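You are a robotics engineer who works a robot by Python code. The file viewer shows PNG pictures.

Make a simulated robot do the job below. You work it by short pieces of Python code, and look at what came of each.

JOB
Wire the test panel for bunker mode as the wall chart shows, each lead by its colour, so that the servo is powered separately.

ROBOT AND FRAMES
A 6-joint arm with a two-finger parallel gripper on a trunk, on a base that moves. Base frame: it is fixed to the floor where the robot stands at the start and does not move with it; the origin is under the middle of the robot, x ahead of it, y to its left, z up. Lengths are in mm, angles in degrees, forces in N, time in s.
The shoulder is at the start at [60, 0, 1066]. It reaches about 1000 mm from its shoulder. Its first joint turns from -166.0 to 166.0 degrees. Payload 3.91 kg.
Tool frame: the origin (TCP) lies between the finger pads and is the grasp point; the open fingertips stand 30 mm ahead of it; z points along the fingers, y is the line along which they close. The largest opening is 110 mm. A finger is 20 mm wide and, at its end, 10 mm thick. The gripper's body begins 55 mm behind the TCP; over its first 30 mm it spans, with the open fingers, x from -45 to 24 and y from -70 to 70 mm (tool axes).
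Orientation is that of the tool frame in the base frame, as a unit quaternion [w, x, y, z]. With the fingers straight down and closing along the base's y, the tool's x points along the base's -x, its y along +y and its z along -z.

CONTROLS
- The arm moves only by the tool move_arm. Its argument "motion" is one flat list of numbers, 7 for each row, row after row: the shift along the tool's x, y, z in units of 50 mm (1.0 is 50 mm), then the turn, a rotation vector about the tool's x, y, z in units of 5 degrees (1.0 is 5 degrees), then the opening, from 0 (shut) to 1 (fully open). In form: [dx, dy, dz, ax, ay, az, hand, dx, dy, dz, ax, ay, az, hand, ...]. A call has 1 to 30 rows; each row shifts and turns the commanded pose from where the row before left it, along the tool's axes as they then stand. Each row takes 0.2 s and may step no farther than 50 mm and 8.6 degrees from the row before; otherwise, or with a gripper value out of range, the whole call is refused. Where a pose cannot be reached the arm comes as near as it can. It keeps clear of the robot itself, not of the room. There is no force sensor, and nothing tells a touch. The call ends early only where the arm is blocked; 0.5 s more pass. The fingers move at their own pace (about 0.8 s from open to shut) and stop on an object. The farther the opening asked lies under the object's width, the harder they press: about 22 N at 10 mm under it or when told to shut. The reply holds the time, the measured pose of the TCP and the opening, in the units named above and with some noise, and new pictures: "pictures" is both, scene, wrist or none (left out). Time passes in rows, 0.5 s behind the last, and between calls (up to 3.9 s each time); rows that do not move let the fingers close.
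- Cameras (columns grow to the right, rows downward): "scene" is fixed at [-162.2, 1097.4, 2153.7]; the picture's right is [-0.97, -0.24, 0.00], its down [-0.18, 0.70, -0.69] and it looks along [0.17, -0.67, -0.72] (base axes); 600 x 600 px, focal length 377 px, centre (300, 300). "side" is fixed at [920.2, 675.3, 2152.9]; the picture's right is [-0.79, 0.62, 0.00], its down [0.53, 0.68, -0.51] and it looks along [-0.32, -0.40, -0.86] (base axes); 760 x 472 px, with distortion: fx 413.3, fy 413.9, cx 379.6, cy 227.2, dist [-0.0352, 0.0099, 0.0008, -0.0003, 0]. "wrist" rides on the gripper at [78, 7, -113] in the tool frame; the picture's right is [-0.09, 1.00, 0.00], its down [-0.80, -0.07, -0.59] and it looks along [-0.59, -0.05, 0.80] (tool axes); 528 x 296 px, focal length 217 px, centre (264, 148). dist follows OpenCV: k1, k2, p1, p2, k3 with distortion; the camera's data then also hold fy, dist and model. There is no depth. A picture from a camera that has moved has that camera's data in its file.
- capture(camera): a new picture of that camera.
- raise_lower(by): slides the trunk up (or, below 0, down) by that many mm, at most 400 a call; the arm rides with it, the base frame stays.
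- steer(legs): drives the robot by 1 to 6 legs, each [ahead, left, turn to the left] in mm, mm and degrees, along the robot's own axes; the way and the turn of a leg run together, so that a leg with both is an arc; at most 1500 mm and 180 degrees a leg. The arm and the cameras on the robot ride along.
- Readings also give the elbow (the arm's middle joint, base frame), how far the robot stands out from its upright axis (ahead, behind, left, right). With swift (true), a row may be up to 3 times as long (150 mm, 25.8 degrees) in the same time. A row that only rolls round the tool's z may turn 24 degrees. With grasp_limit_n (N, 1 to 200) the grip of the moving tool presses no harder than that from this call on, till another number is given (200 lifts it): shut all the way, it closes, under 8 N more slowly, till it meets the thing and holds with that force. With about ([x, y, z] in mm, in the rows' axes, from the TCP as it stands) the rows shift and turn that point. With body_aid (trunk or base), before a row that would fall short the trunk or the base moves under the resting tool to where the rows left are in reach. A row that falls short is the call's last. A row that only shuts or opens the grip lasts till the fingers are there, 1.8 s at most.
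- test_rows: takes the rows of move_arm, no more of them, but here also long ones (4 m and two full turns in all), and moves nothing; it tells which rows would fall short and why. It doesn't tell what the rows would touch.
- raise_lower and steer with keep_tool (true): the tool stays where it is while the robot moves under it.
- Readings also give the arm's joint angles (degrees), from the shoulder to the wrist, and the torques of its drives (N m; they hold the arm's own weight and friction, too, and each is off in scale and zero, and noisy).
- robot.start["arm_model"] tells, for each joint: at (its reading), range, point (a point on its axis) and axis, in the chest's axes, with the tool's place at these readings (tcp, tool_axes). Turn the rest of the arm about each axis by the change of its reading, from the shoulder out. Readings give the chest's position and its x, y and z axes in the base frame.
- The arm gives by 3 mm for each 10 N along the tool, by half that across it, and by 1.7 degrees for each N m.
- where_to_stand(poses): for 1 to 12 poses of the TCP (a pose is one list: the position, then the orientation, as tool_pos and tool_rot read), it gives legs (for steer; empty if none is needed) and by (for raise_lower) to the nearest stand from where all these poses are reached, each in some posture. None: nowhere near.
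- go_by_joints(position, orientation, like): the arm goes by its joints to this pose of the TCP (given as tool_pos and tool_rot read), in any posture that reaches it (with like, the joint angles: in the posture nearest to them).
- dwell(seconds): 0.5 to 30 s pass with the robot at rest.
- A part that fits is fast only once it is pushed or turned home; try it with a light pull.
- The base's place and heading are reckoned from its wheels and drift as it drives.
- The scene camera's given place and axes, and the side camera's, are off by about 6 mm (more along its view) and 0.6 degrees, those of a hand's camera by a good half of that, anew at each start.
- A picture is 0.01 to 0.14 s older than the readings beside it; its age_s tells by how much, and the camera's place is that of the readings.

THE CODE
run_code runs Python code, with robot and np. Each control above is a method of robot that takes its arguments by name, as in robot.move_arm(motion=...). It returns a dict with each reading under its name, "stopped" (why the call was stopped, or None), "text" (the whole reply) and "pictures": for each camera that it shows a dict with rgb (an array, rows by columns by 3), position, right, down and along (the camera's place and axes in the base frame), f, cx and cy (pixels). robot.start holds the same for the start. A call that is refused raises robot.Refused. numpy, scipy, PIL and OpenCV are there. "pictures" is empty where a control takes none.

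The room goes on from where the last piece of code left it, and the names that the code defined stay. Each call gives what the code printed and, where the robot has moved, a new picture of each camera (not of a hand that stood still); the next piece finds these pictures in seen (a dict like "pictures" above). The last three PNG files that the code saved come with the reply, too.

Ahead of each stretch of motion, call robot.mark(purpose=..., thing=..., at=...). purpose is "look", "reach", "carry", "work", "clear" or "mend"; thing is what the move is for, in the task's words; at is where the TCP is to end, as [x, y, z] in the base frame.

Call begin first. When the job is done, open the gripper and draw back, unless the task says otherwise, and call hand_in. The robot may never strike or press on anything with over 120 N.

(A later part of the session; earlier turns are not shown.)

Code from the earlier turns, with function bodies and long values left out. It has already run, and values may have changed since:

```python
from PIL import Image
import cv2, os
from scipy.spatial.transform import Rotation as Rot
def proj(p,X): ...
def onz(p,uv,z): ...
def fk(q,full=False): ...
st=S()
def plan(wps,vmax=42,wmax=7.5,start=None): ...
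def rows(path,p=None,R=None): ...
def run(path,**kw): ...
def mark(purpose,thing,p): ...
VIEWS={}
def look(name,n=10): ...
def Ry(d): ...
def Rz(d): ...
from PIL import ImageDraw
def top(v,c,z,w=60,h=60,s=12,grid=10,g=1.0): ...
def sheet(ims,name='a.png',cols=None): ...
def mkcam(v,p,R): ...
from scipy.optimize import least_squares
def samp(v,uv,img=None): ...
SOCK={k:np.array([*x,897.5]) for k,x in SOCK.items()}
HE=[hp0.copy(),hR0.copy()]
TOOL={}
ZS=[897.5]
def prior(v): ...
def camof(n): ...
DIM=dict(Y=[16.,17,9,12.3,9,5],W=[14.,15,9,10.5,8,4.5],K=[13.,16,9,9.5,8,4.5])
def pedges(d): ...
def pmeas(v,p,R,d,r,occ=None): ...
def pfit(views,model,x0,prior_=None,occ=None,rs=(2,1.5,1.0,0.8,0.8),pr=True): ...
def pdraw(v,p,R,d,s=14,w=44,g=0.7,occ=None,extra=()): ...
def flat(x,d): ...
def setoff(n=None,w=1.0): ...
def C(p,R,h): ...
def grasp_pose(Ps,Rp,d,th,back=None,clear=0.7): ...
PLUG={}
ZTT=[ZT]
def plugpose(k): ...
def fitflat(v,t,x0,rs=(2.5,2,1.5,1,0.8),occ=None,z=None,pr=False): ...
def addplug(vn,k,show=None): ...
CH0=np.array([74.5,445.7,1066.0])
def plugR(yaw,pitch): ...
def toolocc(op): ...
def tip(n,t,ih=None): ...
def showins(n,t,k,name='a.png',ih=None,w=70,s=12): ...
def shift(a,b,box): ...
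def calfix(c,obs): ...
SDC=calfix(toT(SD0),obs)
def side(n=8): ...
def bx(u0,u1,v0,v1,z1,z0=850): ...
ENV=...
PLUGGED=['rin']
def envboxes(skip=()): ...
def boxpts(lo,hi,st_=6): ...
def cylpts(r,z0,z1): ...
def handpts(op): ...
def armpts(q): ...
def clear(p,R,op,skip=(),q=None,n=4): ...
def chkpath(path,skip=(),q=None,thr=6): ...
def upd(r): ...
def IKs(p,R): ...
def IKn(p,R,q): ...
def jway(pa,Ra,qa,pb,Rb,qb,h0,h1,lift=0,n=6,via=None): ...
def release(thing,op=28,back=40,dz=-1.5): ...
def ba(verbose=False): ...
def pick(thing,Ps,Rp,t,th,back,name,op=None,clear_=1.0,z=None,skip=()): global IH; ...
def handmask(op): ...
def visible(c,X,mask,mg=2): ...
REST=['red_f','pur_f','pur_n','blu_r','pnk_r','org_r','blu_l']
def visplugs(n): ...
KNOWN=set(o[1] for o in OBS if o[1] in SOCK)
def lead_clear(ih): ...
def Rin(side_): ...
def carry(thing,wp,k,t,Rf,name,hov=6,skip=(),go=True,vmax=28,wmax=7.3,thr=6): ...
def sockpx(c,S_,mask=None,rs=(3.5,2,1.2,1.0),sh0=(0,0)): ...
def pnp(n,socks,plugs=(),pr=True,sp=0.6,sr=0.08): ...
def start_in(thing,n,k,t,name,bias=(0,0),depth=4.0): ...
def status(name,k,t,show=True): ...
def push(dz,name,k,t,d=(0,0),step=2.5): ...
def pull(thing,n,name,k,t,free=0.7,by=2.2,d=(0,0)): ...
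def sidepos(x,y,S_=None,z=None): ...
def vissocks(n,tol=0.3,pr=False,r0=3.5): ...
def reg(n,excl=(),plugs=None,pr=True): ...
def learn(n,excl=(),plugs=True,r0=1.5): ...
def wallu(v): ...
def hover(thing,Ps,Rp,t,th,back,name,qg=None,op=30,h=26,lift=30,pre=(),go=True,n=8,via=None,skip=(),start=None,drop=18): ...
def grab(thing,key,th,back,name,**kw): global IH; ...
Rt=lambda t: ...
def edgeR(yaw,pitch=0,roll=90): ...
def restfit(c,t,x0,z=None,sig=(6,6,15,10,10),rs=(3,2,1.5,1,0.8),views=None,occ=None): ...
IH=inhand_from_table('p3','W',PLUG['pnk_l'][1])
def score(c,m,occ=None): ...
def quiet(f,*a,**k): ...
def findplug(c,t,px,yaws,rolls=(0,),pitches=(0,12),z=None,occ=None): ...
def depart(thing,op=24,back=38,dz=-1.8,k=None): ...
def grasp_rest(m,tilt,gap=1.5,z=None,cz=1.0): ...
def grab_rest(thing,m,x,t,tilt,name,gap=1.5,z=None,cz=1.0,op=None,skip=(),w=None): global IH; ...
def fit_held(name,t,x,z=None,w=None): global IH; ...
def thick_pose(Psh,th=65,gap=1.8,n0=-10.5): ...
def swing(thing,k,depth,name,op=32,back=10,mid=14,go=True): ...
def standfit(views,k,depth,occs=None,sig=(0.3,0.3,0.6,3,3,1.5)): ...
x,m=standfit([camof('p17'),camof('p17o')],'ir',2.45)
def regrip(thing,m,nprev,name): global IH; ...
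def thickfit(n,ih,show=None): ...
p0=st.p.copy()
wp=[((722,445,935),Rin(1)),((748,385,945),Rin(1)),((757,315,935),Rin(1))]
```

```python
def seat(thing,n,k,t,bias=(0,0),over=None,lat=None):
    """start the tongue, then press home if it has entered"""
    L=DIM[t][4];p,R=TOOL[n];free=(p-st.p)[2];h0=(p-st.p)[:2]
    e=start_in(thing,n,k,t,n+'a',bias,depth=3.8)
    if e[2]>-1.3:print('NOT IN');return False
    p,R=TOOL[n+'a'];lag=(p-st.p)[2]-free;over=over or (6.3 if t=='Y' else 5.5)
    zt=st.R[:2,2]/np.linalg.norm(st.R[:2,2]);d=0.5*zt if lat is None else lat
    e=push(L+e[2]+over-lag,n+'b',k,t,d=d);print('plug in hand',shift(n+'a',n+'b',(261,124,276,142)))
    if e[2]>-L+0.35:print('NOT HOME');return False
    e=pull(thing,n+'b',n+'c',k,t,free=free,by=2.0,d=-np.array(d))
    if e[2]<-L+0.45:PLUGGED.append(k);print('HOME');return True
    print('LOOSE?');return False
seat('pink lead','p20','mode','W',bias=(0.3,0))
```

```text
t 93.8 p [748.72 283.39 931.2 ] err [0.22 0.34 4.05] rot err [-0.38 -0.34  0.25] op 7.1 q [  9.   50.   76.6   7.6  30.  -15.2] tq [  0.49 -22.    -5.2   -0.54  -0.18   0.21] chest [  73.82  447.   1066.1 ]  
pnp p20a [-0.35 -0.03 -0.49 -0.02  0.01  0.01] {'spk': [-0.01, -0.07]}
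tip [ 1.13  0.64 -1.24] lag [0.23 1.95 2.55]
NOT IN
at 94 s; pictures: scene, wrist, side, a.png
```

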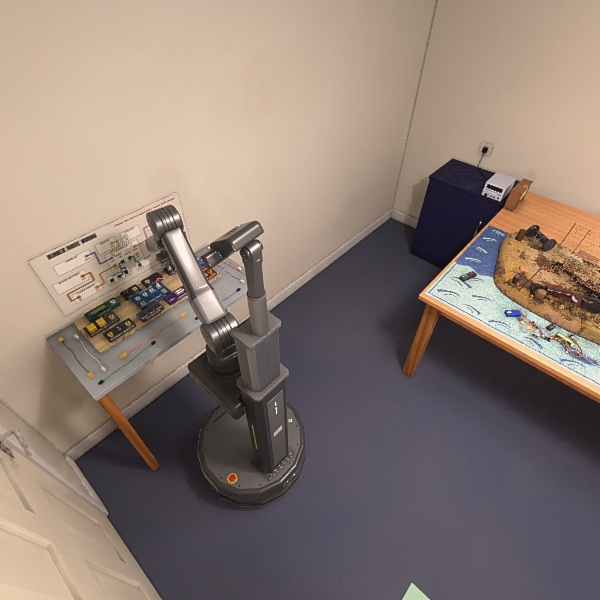

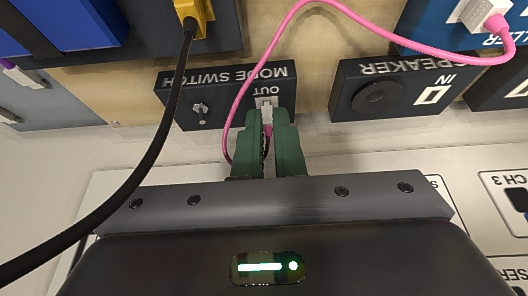

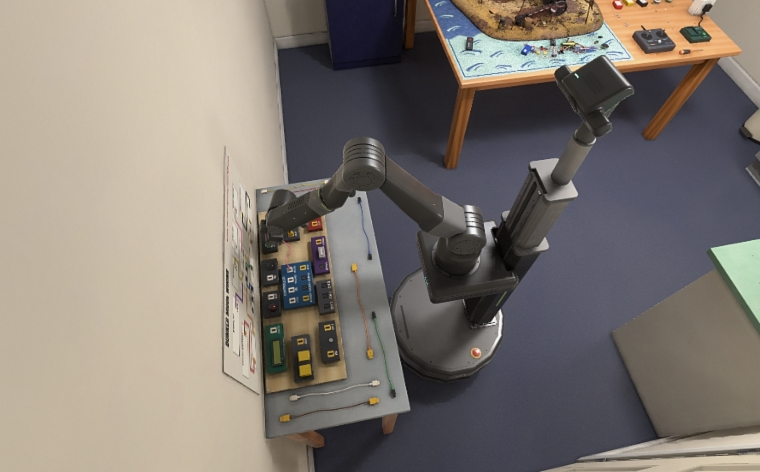

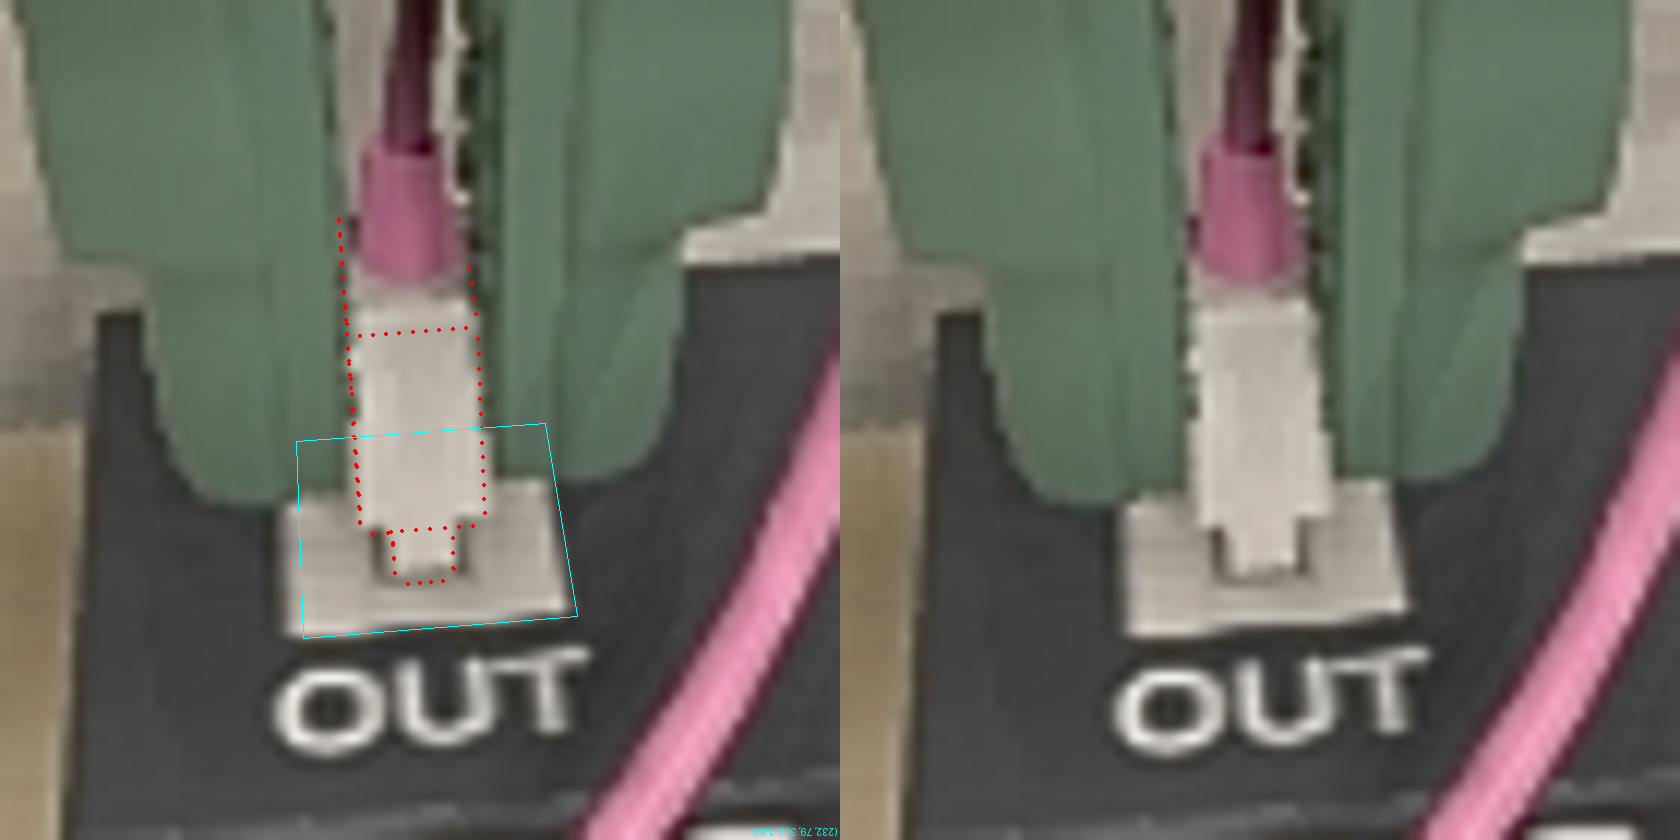

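```python
TOPS=['disp','sens','spk','mode','ctl','bb','sb','sw','rx','srv','reg'];RAISED=['lcdp','led','buz','tog','bbc','sbc','swt','horn','fins']
def topmask(c,op):
    m=Image.new('L',(528,296),0);d=ImageDraw.Draw(m)
    def poly(X,val,hull=False):
        X=np.array(X,float)
        if not hull:
            X=np.concatenate([np.linspace(X[i],X[(i+1)%4],12) for i in range(4)])
        X=X[(X-c['position'])@c['along']>15]
        if len(X)<3:return
        uv=np.clip(proj(c,X),-3000,3000);h=cv2.convexHull(uv.astype(np.float32))[:,0]
        if len(h)>2:d.polygon([tuple(x) for x in h],fill=val)
    for k in TOPS:
        lo,hi=ENV[k];poly([[lo[0]+3,lo[1]+4,ZS[0]],[lo[0]+3,hi[1]-4,ZS[0]],[hi[0]-4,hi[1]-4,ZS[0]],[hi[0]-4,lo[1]+4,ZS[0]]],1)
    for k,(lo,hi) in envboxes().items():
        if k in RAISED or k[0] in'PB':poly([[(lo-2,hi+2)[i][0],(lo-2,hi+2)[j][1],(ZS[0],hi[2]+2)[l]] for i in(0,1) for j in(0,1) for l in(0,1)],0,True)
    return (np.array(m)>0)&~cv2.dilate(handmask(op).astype(np.uint8),np.ones((5,5))).astype(bool)
def track(n,ref,w=6):
    c,cr=camof(n),camof(ref);ys,xs=np.mgrid[0:296,0:528]+.5
    D=c['along']+((xs-264)/c['f'])[...,None]*c['right']+((ys-148)/c['f'])[...,None]*c['down'];t=(ZS[0]-c['position'][2])/np.minimum(D[...,2],-1e-3);X=c['position']+D*t[...,None]
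    uv=proj(cr,X.reshape(-1,3)).reshape(296,528,2);g=lambda v:cv2.cvtColor(v['rgb'],cv2.COLOR_RGB2GRAY).astype(np.float32)
    Wp=samp(cr,uv,g(cr));mr=samp(cr,uv,topmask(cr,VIEWS[ref]['log']['op']).astype(np.float32))>0.9;m=mr&topmask(c,VIEWS[n]['log']['op'])&((X-cr['position'])@cr['along']>20)
    I=g(c);me=cv2.erode(m.astype(np.uint8),np.ones((7,7)));me[:w+5]=0;me[:,:w+5]=0;me[:,-w-5:]=0
    pts=cv2.goodFeaturesToTrack(Wp,40,0.03,9,mask=me,blockSize=7);out=[]
    for x,y in ([] if pts is None else pts[:,0].astype(int)):
        up=lambda a:cv2.resize(a,None,fx=6,fy=6,interpolation=cv2.INTER_CUBIC)
        T_=up(Wp[y-w:y+w+1,x-w:x+w+1]);S_=up(I[y-w-4:y+w+5,x-w-4:x+w+5]);cc=cv2.matchTemplate(S_,T_,cv2.TM_CCOEFF_NORMED);_,mx,_,l=cv2.minMaxLoc(cc)
        if mx>0.85 and T_.std()>12:out.append((X[y,x],np.array([x+.5,y+.5])+np.array(l)/6-4))
    return out
def pnp(n,socks,plugs=(),pr=True,sp=0.7,sr=0.08,extra=()):
    v=VIEWS[n];p0,R0=prior(v);c=camof(n);ob=[(SOCK[k],px) for k,px in socks.items()];pm=[]
    for k in plugs:
        t,x0=PLUG[k];x=fitflat(c,t,np.array(x0,float));d=DIM[t];ms=pmeas(c,*flat([x[0],x[1],ZTT[0]+d[2]/2,x[2]],d),0.9);P,Rp,d=plugpose(k);ed=pedges(d)
        if len(ms)<20 or np.abs(x-x0)[:2].max()>3.5:print('  skip',k,x-x0);continue
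        pm.append((np.array([ed[m[0]][0]+m[1]*(ed[m[0]][1]-ed[m[0]][0]) for m in ms])@Rp.T+P,np.array([m[2] for m in ms]),np.array([m[3] for m in ms]),np.array([m[4] for m in ms])))
    EX=np.array([e[0] for e in extra]);EP=np.array([e[1] for e in extra])
    def res(x):
        R=Rot.from_rotvec(np.radians(x[3:])).as_matrix()@R0;cc=mkcam(v,p0+x[:3]+R@HE[0],R@HE[1])
        return np.concatenate([x[:3]/sp,x[3:]/sr]+[(proj(cc,X)[0]-px)/0.25 for X,px in ob]+[((proj(cc,X)-px)*nn).sum(1)*w/1.2 for X,px,nn,w in pm]+([((proj(cc,EX)-EP)/0.3).ravel()] if len(extra) else []))
    o=least_squares(res,np.zeros(6),loss='soft_l1',f_scale=1.5);x=o.x;TOOL[n]=(p0+x[:3],Rot.from_rotvec(np.radians(x[3:])).as_matrix()@R0)
    if pr:print('pnp',n,x,list(socks),list(plugs),'tracked',len(extra),'med res',np.median(np.abs(o.fun[6:])).round(2) if len(o.fun)>6 else None)
    return TOOL[n]
def reg(n,excl=(),plugs=None,pr=True,ref=None):
    TOOL[n]=prior(VIEWS[n]);g=[k for k in (visplugs(n) if plugs is None else plugs) if k not in excl]
    s_={k:x[1] for k,x in vissocks(n).items() if k in KNOWN and k not in excl};pnp(n,s_,g,False,extra=track(n,ref) if ref else ())
    s_={k:x[1] for k,x in vissocks(n,r0=1.0).items() if k in KNOWN and k not in excl}
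    return pnp(n,s_,g,pr,extra=track(n,ref) if ref else ())
st.ref=None
def status(name,k,t,show=True):
    look(name,14);reg(name,ref=st.ref);e=tip(name,t)-SOCK[k];p,R=TOOL[name];print('tip',e,'lag',p-st.p)
    if show:showins(name,t,k)
    return e
_si=start_in
def start_in(thing,n,*a,**k):
    st.ref=n;return _si(thing,n,*a,**k)
reg('p20',ref='p19');print(tip('p20','W')-SOCK['mode'])
reg('p20a',ref='p20');print(tip('p20a','W')-SOCK['mode'],TOOL['p20a'][0]-st.p);showins('p20a','W','mode');st.ref='p20'
```

```text
pnp p20 [-0.64 -0.2  -0.6  -0.02  0.01 -0.09] ['sens', 'spk', 'mode'] ['pur_f'] tracked 4 med res 0.14
[-0.27  0.31  7.19]
pnp p20a [-0.51 -0.25 -0.45  0.    0.    0.02] ['spk'] [] tracked 5 med res 0.41
[ 0.98  0.43 -1.2 ] [0.08 1.73 2.59]
at 94 s; pictures: a.png
```

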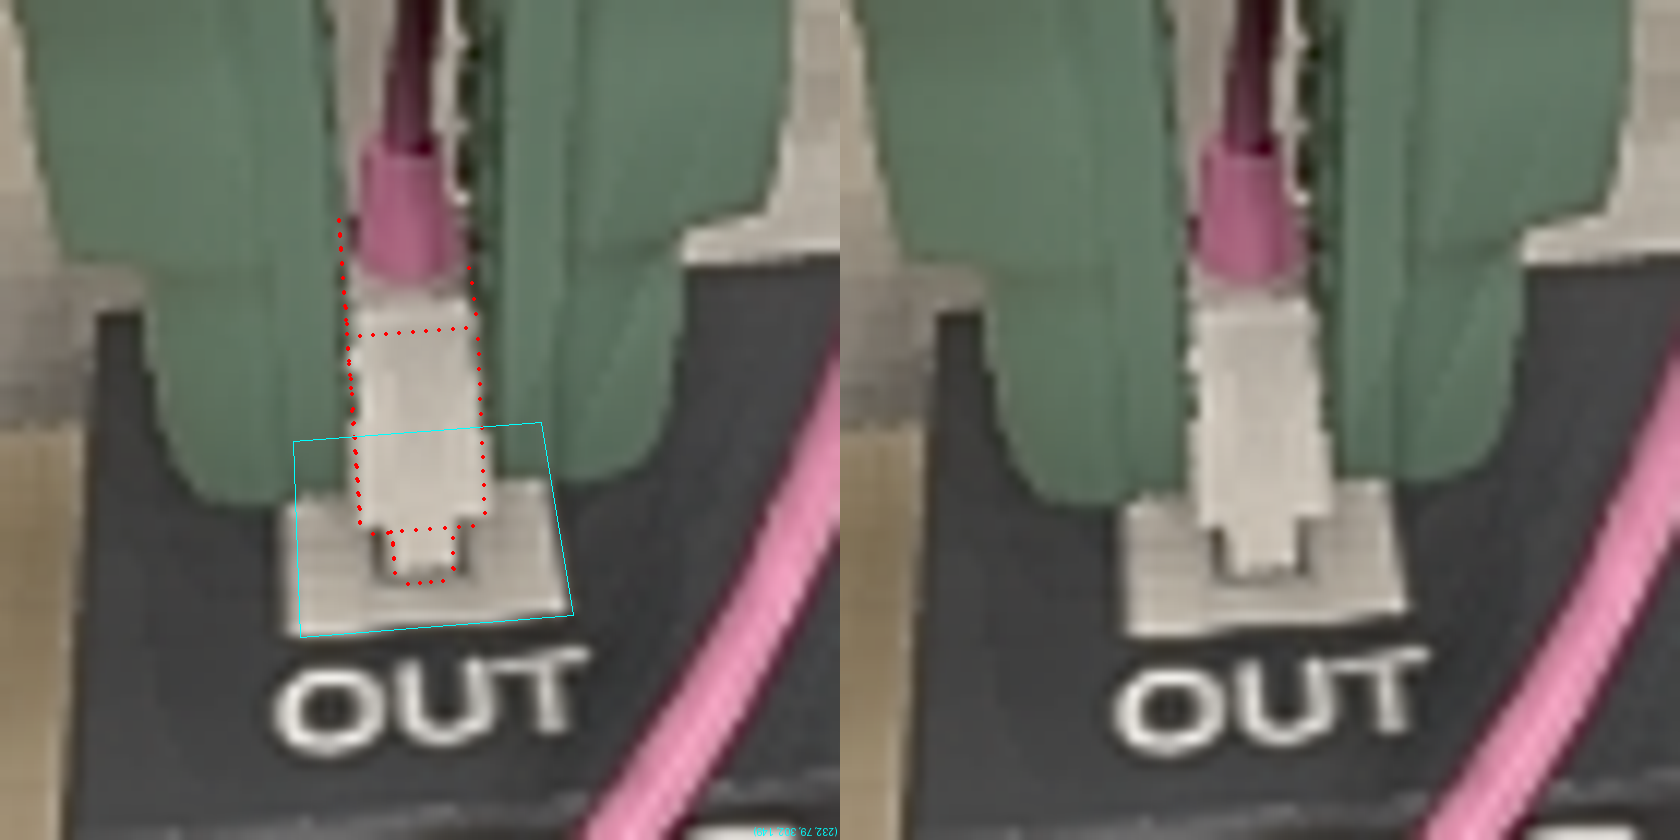

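```python
p0=st.p.copy();mark('work','pink lead',p0+[-0.9,0,-5])
run([(p0+[-0.2,0,3.2],st.R,0),(p0+[-0.9,-0.1,3.2],st.R,0),(p0+[-0.9,-0.1,1.5],st.R,0),(p0+[-0.9,-0.1,-0.3],st.R,0)]);status('p21','mode','W')
```

```text
t 94.8 p [748.32 283.29 930.9 ] err [0.72 0.34 4.05] rot err [-0.22 -0.42  0.17] op 7.1 q [  9.1  50.   76.7   7.9  29.8 -15.5] tq [  1.74 -22.42  -4.73  -0.63   0.18   0.14] chest [  73.95  447.18 1066.1 ]  
pnp p21 [-0.99  0.2  -0.31  0.    0.    0.03] ['spk'] [] tracked 5 med res 0.29
tip [ 0.16 -0.02 -1.25] lag [0.11 1.32 2.82]
at 95 s; pictures: scene, wrist, side, a.png
```

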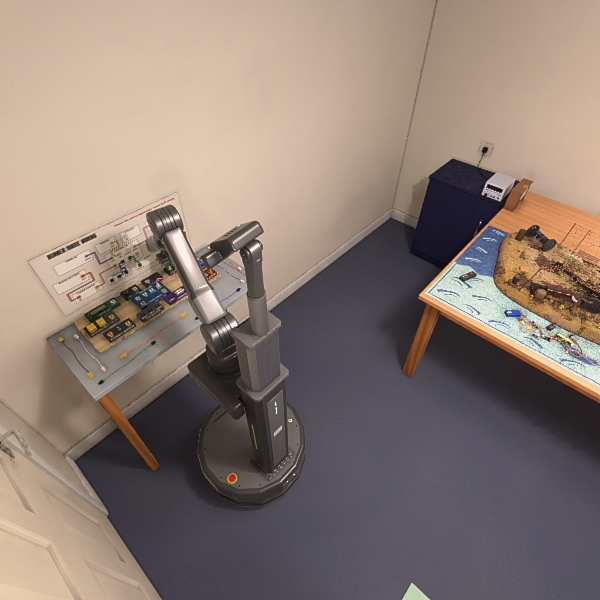

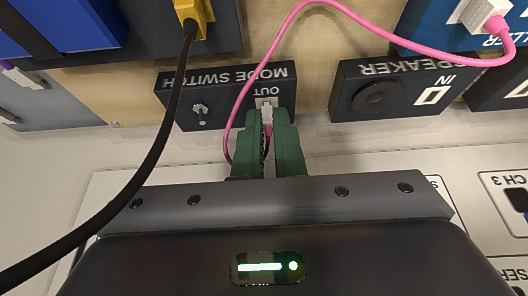

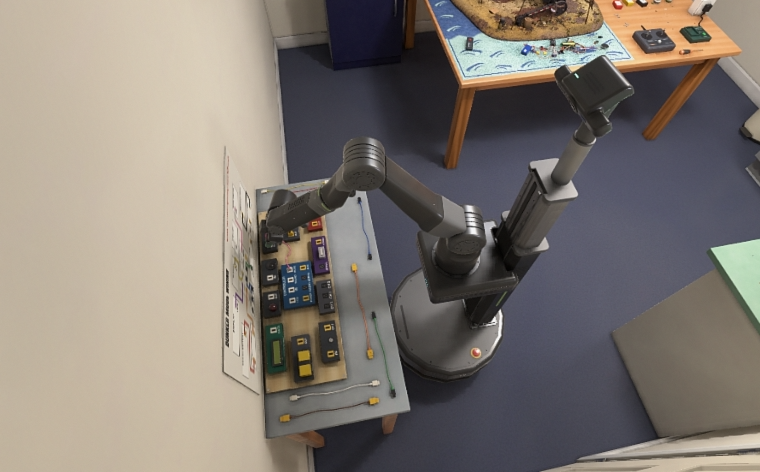

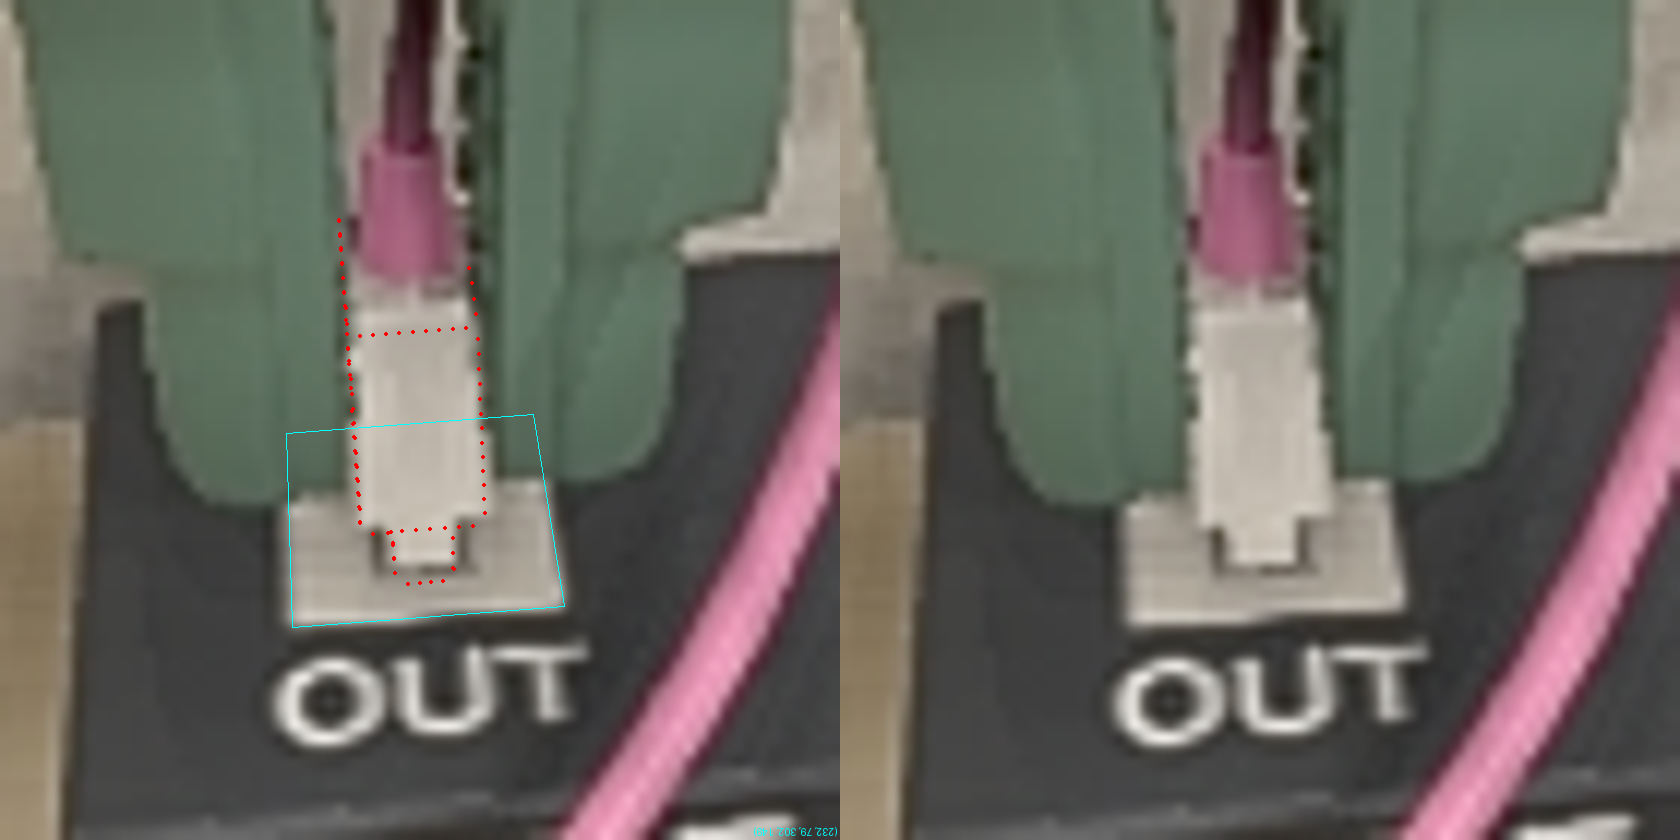

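```python
push(4,'p22','mode','W',d=(0.1,0))
```

```text
t 95.6 p [747.78 283.68 926.3 ] err [0.07 0.73 3.45] rot err [-0.24 -0.43  0.27] op 7.1 q [  9.1  50.4  76.7   8.   29.4 -15.6] tq [  2.05 -21.61  -4.11  -0.62   0.07   0.19] chest [  73.86  447.13 1066.  ]  
pnp p22 [-0.44  0.03 -0.28 -0.   -0.    0.  ] ['spk'] [] tracked 5 med res 0.23
tip [ 0.47  0.14 -5.05] lag [0.3  1.47 3.02]
at 96 s; pictures: scene, wrist, side, a.png
```

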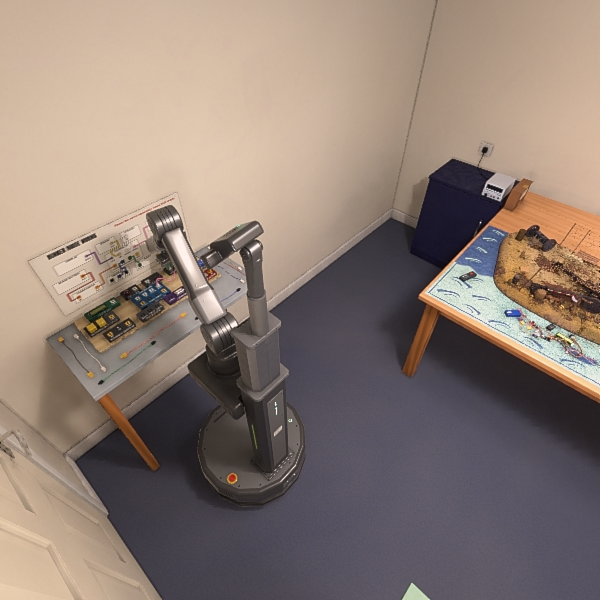

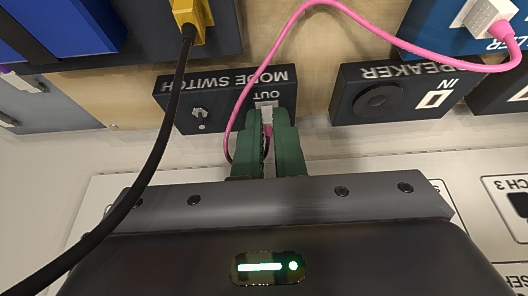

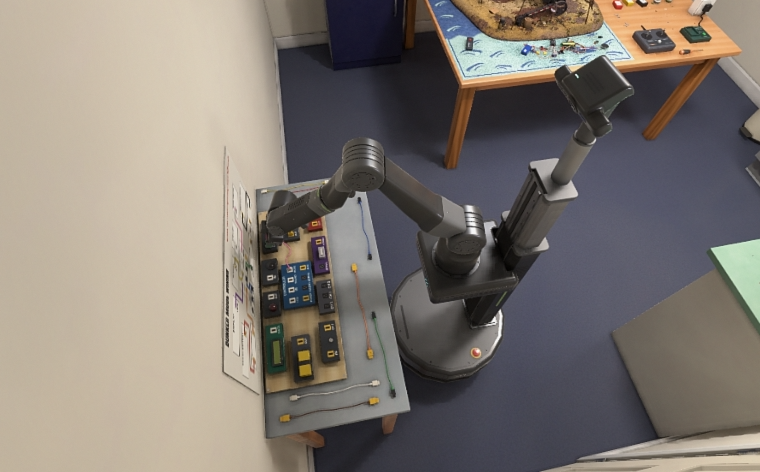

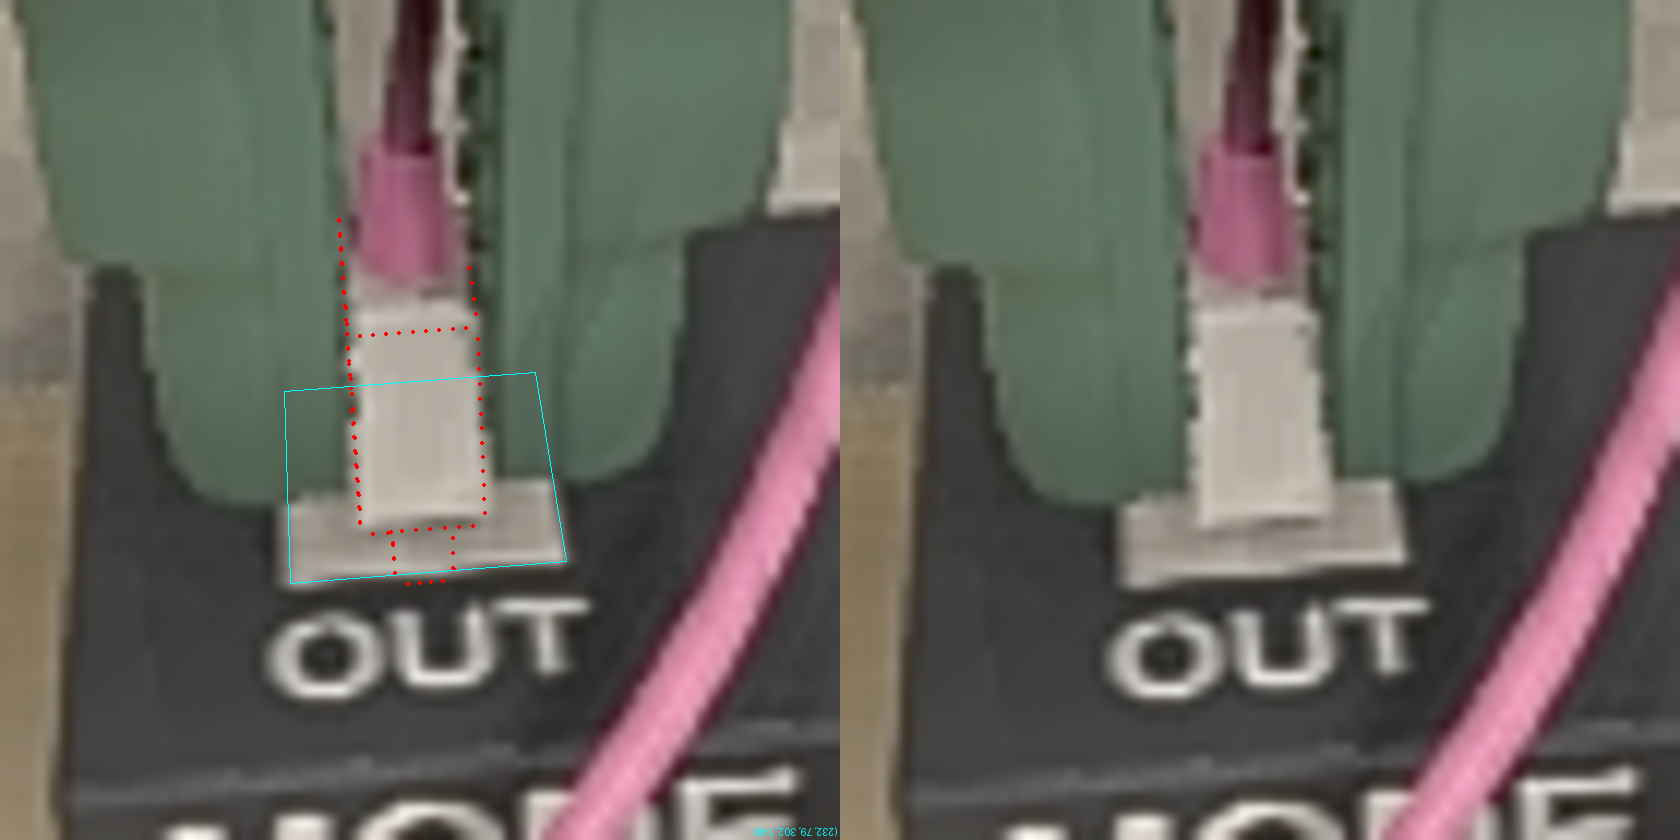

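```python
e=push(4.6,'p23','mode','W',d=(0.1,0));e=pull('pink lead','p23','p24','mode','W',free=0,by=2.0)
```

```text
t 96.1 p [747.64 283.72 925.9 ] err [-0.16  0.78  7.65] rot err [-0.19 -0.76  0.4 ] op 7.1 q [  9.1  50.5  76.8   8.2  28.9 -15.8] tq [  1.91 -16.05  -2.24  -0.4    0.6    0.25] chest [  73.83  444.63 1066.  ]  
pnp p23 [-0.29  0.01 -0.94 -0.02  0.   -0.  ] ['spk'] [] tracked 5 med res 0.14
tip [ 0.41  0.02 -5.71] lag [-0.11  1.34  6.89]
t 96.8 p [747.91 283.64 926.2 ] err [ 0.11  0.69 -0.94] rot err [-0.16 -0.18  0.18] op 7.1 q [  9.1  50.3  76.7   7.9  29.7 -15.5] tq [  1.52 -28.12  -7.36  -1.15  -0.26   0.34] chest [  74.09  444.99 1066.4 ]  
pnp p24 [-0.79  0.24 -0.85 -0.02  0.01  0.02] ['spk'] [] tracked 5 med res 0.18
tip [ 0.25  0.04 -5.67] lag [ 0.14  1.31 -1.85]
panel (array([ 0.  , -0.12]), 0.98) plug (array([0.  , 0.12]), 0.98)
at 97 s; pictures: scene, wrist, side, a.png
```

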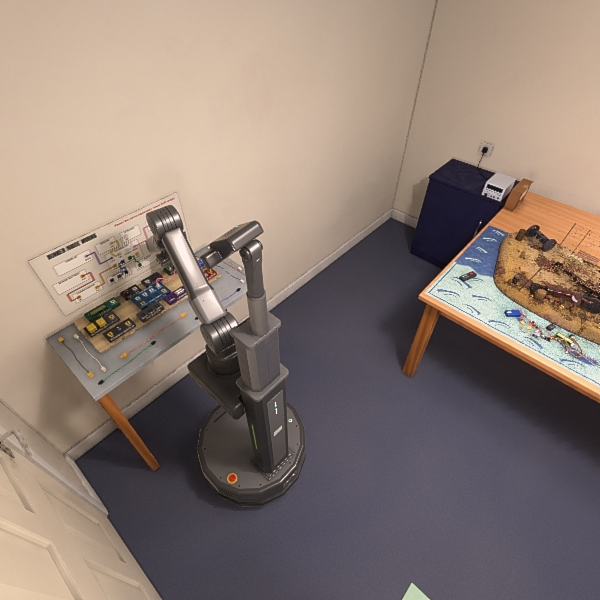

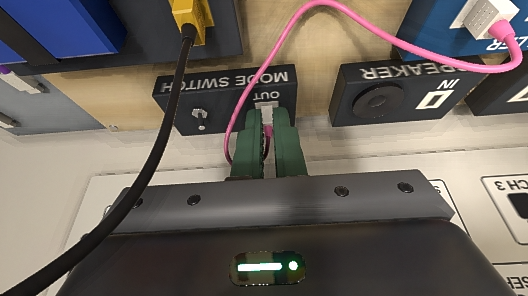

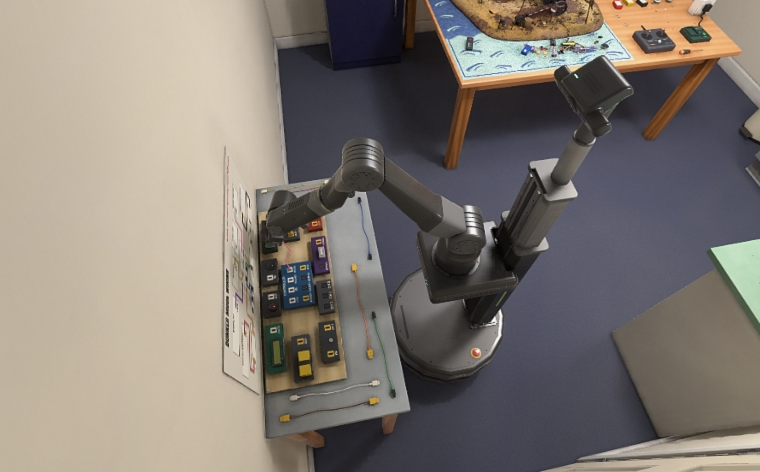

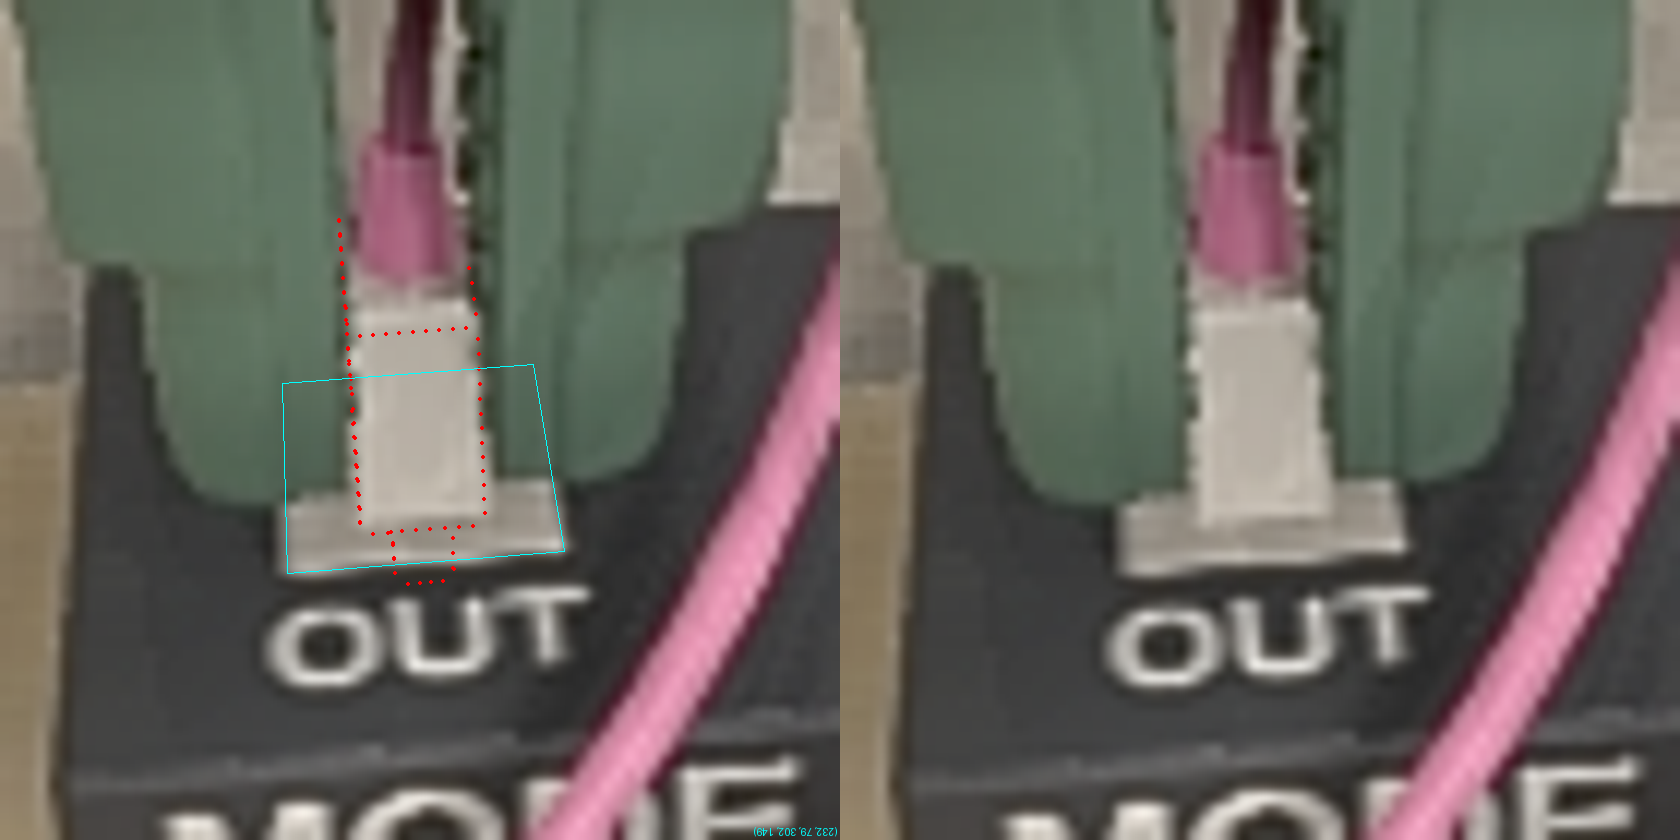

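```python
PLUGGED.append('mode');st.ref=None
S4=side();top(dict(SDC),(600,800),864,180,380,3,grid=20,g=0.8).save('a.png')
def tp(P,yaw,pitch,th=57):
    Rp=plugR(yaw,pitch);return grasp_pose(np.array(P,float),Rp,DIM['W'],th,back=12)
for nm,a_ in dict(far=((725,793,863),0,0),near=((470,796,863),180,0),farhang=((560,440,1110),0,40),farhang2=((560,440,1110),30,40),nearhang=((470,440,1110),180,30),ins=((696,429,900),90,90),insR=((696,429,900),-90,90),yfar=((780,30,863),0,0),ynear=((520,30,863),180,0)).items():
    print(nm,[q.round().tolist() for q in IKs(*tp(*a_))])
print(st.q)
```

```text
far [[-39.0, 61.0, 92.0, -124.0, 38.0, -26.0], [-43.0, 59.0, 75.0, 86.0, -35.0, 122.0]]
near [[-39.0, 70.0, 53.0, 32.0, 105.0, 32.0], [-29.0, 71.0, 61.0, -157.0, -101.0, -159.0]]
farhang [[-11.0, 10.0, 99.0, -3.0, 55.0, -169.0]]
farhang2 [[-5.0, 11.0, 95.0, 9.0, 59.0, 150.0]]
nearhang [[-9.0, 22.0, 85.0, 4.0, 100.0, 7.0]]
ins [[-18.0, 54.0, 79.0, -36.0, 63.0, 129.0], [-7.0, 53.0, 69.0, 144.0, -67.0, -67.0]]
insR [[9.0, 53.0, 68.0, 35.0, 69.0, -115.0], [19.0, 55.0, 78.0, -146.0, -65.0, 50.0]]
yfar [[41.0, 66.0, 58.0, 79.0, 35.0, 77.0], [40.0, 68.0, 75.0, -73.0, -35.0, -136.0]]
ynear [[30.0, 80.0, 39.0, -27.0, 111.0, -28.0]]
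[  9.1  50.3  76.7   7.9  29.7 -15.5]
at 97 s; pictures: a.png
```

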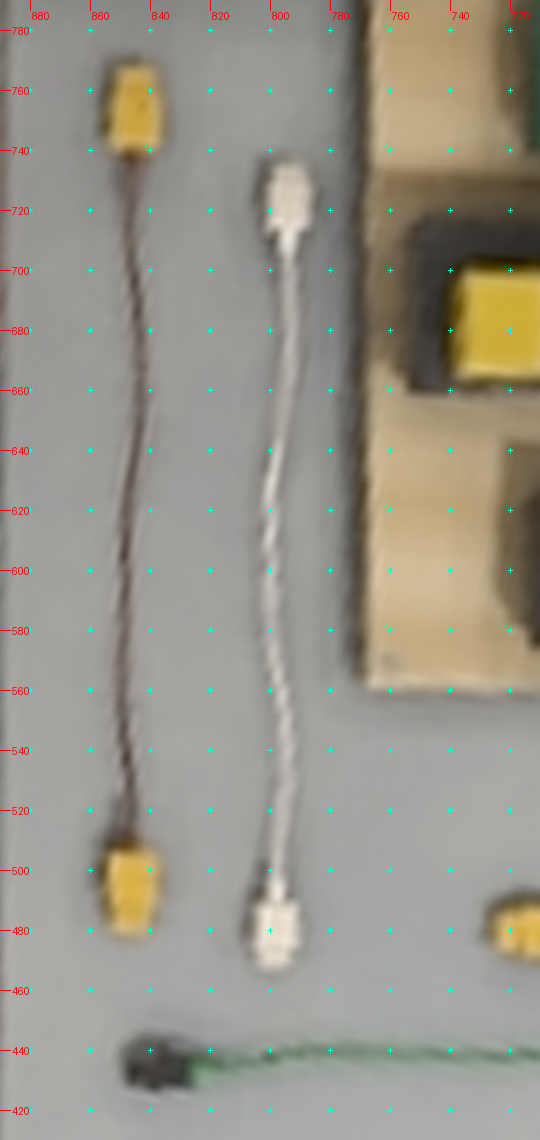

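```python
p0=st.p+[0,0,-1.6];mark('clear','pink lead',p0+[-30,8,90])
pre=[(p0,st.R,0.0),(p0,st.R,20/110)];path=pre+plan([(p0+[-14,0,30],st.R,20/110),(p0+[-32,8,95],st.R,22/110)],vmax=25,start=pre[-1]);chkpath(path,skip=['mode'],thr=0);run(path)
look('p25',8)
st.dp=np.array([0.5,0.8,0.3]);st.dr=np.radians([-0.15,-0.15,0.15])
PLUG['wht_n']=('W',np.array([473.5,799,180.]));Ps,Rp,d=plugpose('wht_n')
path=hover('white lead',Ps,Rp,'W',55,12.5,'w1',op=28,via=[-25,0,135],go=False);print(robot.test_rows(motion=rows(path))['text'])
```

```text
rows 7 qmin [  9.  39.  76.   6.  30. -15.] qmax [ 10.  51.  80.   8.  38. -13.] end [  9.  39.  80.   6.  38. -13.] maxstep 3.0 OK
t 99.4 p [ 716.15  291.26 1022.4 ] err [0.35 0.32 1.86] rot err [-0.09 -0.02  0.22] op 21.9 q [  8.9  38.7  79.9   6.2  38.1 -13.4] tq [  0.66 -21.74  -8.27  -0.98  -0.41   0.28] chest [  74.74  445.9  1066.1 ]  
postures [array([-39.,  66.,  54.,  32., 105.,  33.]), array([ -29.,   68.,   62., -157., -101., -158.])] grasp clearance [(0.8, 'fing', 'table'), (12.9, 'motor', 'board'), (20.9, 'motor', 'table'), (29.9, 'body', 'sw')]
rows 17 qmin [-39.  28.  54.   7.  43. -12.] qmax [  8.  66.  80.  32. 107.  34.] end [-39.  66.  54.  32. 105.  33.] maxstep 7.0 OK
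every row is in reach
at 99 s; pictures: scene, wrist, side
```

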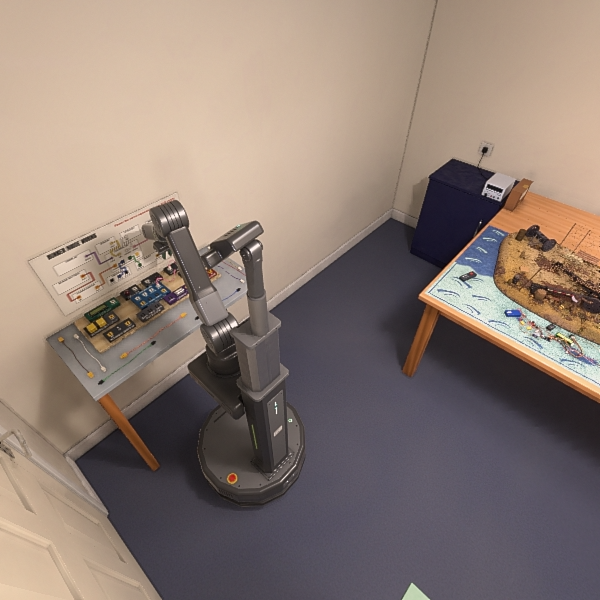

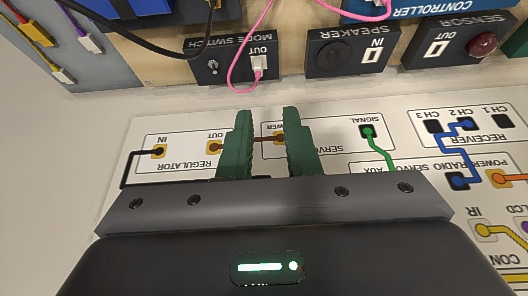

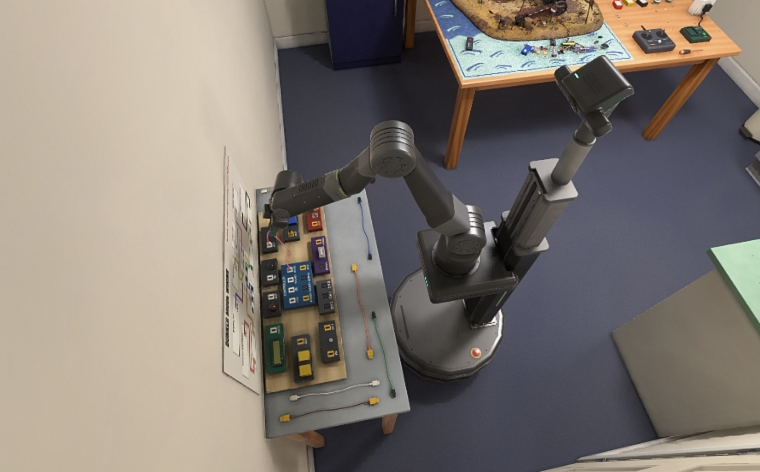

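```python
path=hover('white lead',Ps,Rp,'W',55,12.5,'w1',op=28,via=[-25,0,65]);ims=[];x=addplug('w1','wht_n',ims);PLUG['wht_n']=('W',x);sheet(ims)
```

```text
postures [array([-39.,  66.,  54.,  32., 105.,  33.]), array([ -29.,   68.,   62., -157., -101., -158.])] grasp clearance [(0.8, 'fing', 'table'), (12.9, 'motor', 'board'), (20.9, 'motor', 'table'), (29.9, 'body', 'sw')]
rows 16 qmin [-39.  32.  54.   7.  42. -12.] qmax [  8.  66.  82.  32. 107.  34.] end [-39.  66.  54.  32. 105.  33.] maxstep 6.0 OK
every row is in reach
t 104.4 p [504.45 798.8  910.9 ] err [ 0.12  0.6  -0.57] rot err [-0.11 -0.27 -0.01] op 28.1 q [-39.2  66.2  54.3  31.7 104.9  33.4] tq [  1.2  -29.23  -5.64  -0.36   0.8    0.16] chest [  75.34  448.82 1065.8 ]  
pnp w1 [ 1.03 -0.4   0.06 -0.01 -0.01  0.04] [] ['grn_r'] tracked 0 med res 0.14
w1 wht_n [474.95 796.38 189.65] 55
at 104 s; pictures: scene, wrist, side, a.png
```

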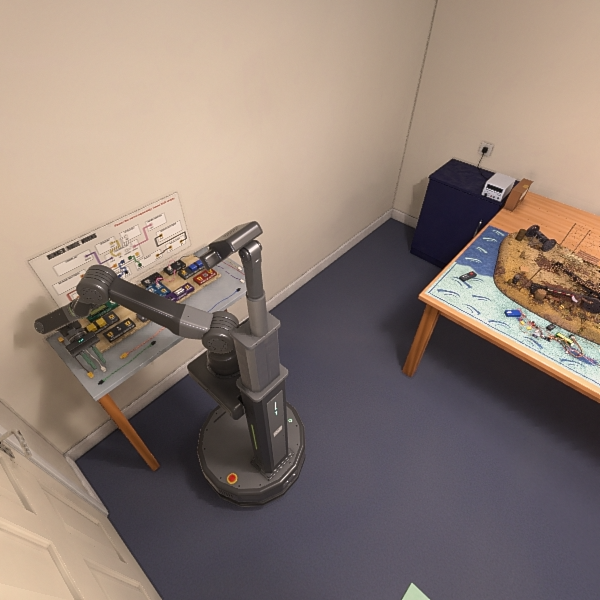

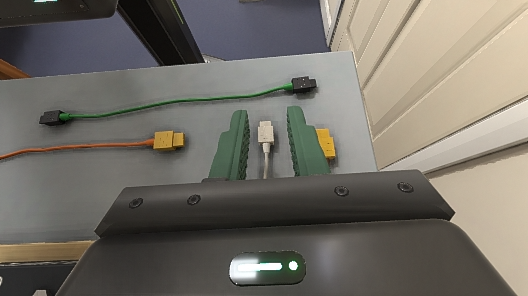

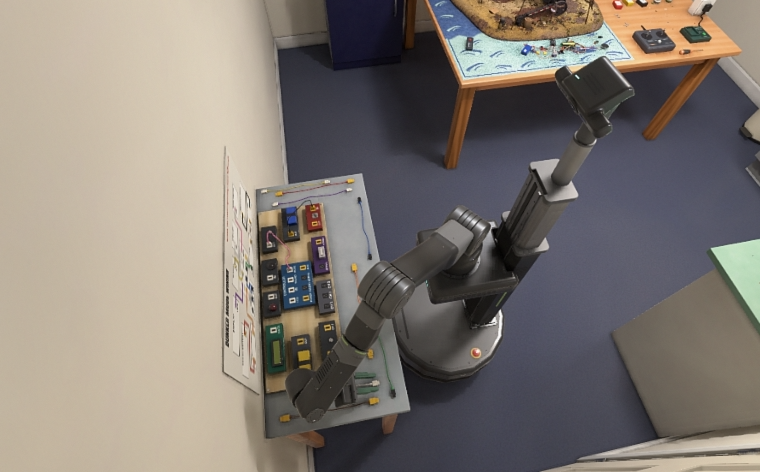

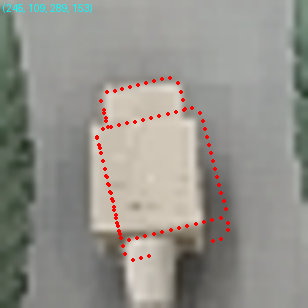

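```python
def locate(n,key,t,px,yaw,z=None,show=None,occ=None):
    c=camof(n);d=DIM[t];z=ZTT[0] if z is None else z;out=[]
    for dy in(-5,0,5):
        for off in((0,0),(1,0),(-1,0),(0,1),(0,-1)):
            X=onz(c,np.array(px)+off,z+d[2]*0.85)+Rz(yaw+dy)[:,0]*(d[1]-d[4])/2
            x=fitflat(c,t,np.array([X[0],X[1],yaw+dy]),z=z,occ=occ);m=flat([x[0],x[1],z+d[2]/2,x[2]],d);out.append((score(c,m,occ),x,m))
    out.sort(key=lambda o:-o[0]);s_,x,m=out[0];PLUG[key]=(t,x);print(key,round(s_,2),x)
    if show is not None:show.append(pdraw(c,*m,s=9))
    return x
ims=[];locate('w1','wht_n','W',(265.5,132),180,show=ims);locate('w1','org_l','Y',(169,141),90,show=ims);locate('w1','grn_l','K',(304,85),95,show=ims);sheet(ims)
REST+=['org_l','grn_l']
for k in('org_l','grn_l','grn_r','wht_n'):addplug('w1',k)
```

```text
wht_n 0.77 [474.88 795.78 179.07]
org_l 0.62 [480.43 713.42  90.6 ]
grn_l 0.64 [433.79 839.06  93.62]
w1 org_l [480.43 713.42  90.57] 118
w1 grn_l [433.8  839.05  93.61] 83
w1 grn_r [448.59 584.11 -85.11] 77
w1 wht_n [474.88 795.78 179.09] 86
at 104 s; pictures: a.png
```

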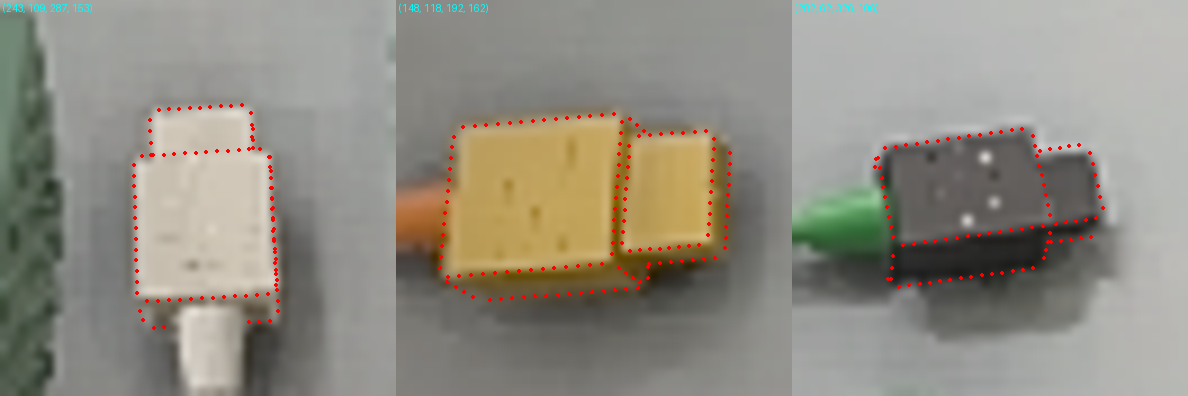

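```python
def fkfeat(l):
    pf,Rf,pts,axs=fk(l['q'],True);Rc=Rz(-1.0);Jv=(Rc@np.cross(axs,pf-pts).T)*np.pi/180;Jw=Rc@axs.T;J=np.vstack([Jv,Jw]);tq=l['tq']
    F=[np.vstack([np.eye(3),np.zeros((3,3))])*3,J*0.3,J[:,[1,2,4,0,3]]*np.array([tq[1]*0.02,tq[2]*0.02,tq[4]*0.1,tq[0]*.02,tq[3]*.05]),
       np.vstack([Rc@np.stack([(pts[2]-pts[1])/433,axs[3],Rf[:,2],axs[1],axs[4],Rf[:,0],Rf[:,1]],1),np.zeros((3,7))])*1.0]
    tl=np.array([[1,0,0],[0,1,0.]]);F.append(np.vstack([np.cross(tl,Rc@pf+[0,0,1000]).T*np.pi/180,tl.T])*0.1)
    F.append(np.vstack([np.zeros((3,3)),Rc@Rf])*0.1)
    return CH0+Rc@pf,Rc@Rf,np.hstack(F)
def fkcal(names):
    A=[];b=[];W_=np.array([1/.45]*3+[1/.06]*3)
    for n in names:
        l=VIEWS[n]['log'];pf,Rf,F=fkfeat(l);p,R=TOOL[n];A.append(F*W_[:,None]);b.append(np.r_[p-pf,np.degrees(Rot.from_matrix(R@Rf.T).as_rotvec())]*W_)
    sol=lambda idx:(lambda M,y:np.linalg.solve(M.T@M+np.eye(M.shape[1]),M.T@y))(np.vstack([A[i] for i in idx]),np.concatenate([b[i] for i in idx]))
    E_=np.array([(b[i]-A[i]@sol([j for j in range(len(A)) if j!=i]))/W_ for i in range(len(A))]);print('loo rms',np.sqrt((E_**2).mean(0)))
    return sol(range(len(A))),E_
names=[n for n in TOOL if 'tq' in VIEWS[n]['log'] and n not in('p5','w1','p4')]
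FKC,E_=fkcal(names)
print('reading rms',np.sqrt(np.mean([(prior(VIEWS[n])[0]-TOOL[n][0])**2 for n in names],0)),'mean',np.mean([(prior(VIEWS[n])[0]-TOOL[n][0]) for n in names],0))
def fkest(l):
    pf,Rf,F=fkfeat(l);e=F@FKC;return pf+e[:3],Rot.from_rotvec(np.radians(e[3:])).as_matrix()@Rf
print(fkest(VIEWS['w1']['log'])[0]-TOOL['w1'][0])
```

```text
loo rms [0.54 0.41 0.41 0.05 0.06 0.06]
reading rms [0.65 0.62 0.7 ] mean [ 0.32 -0.16  0.3 ]
[-0.44 -0.47 -0.22]
at 104 s; pictures: none, as the robot has not moved
```

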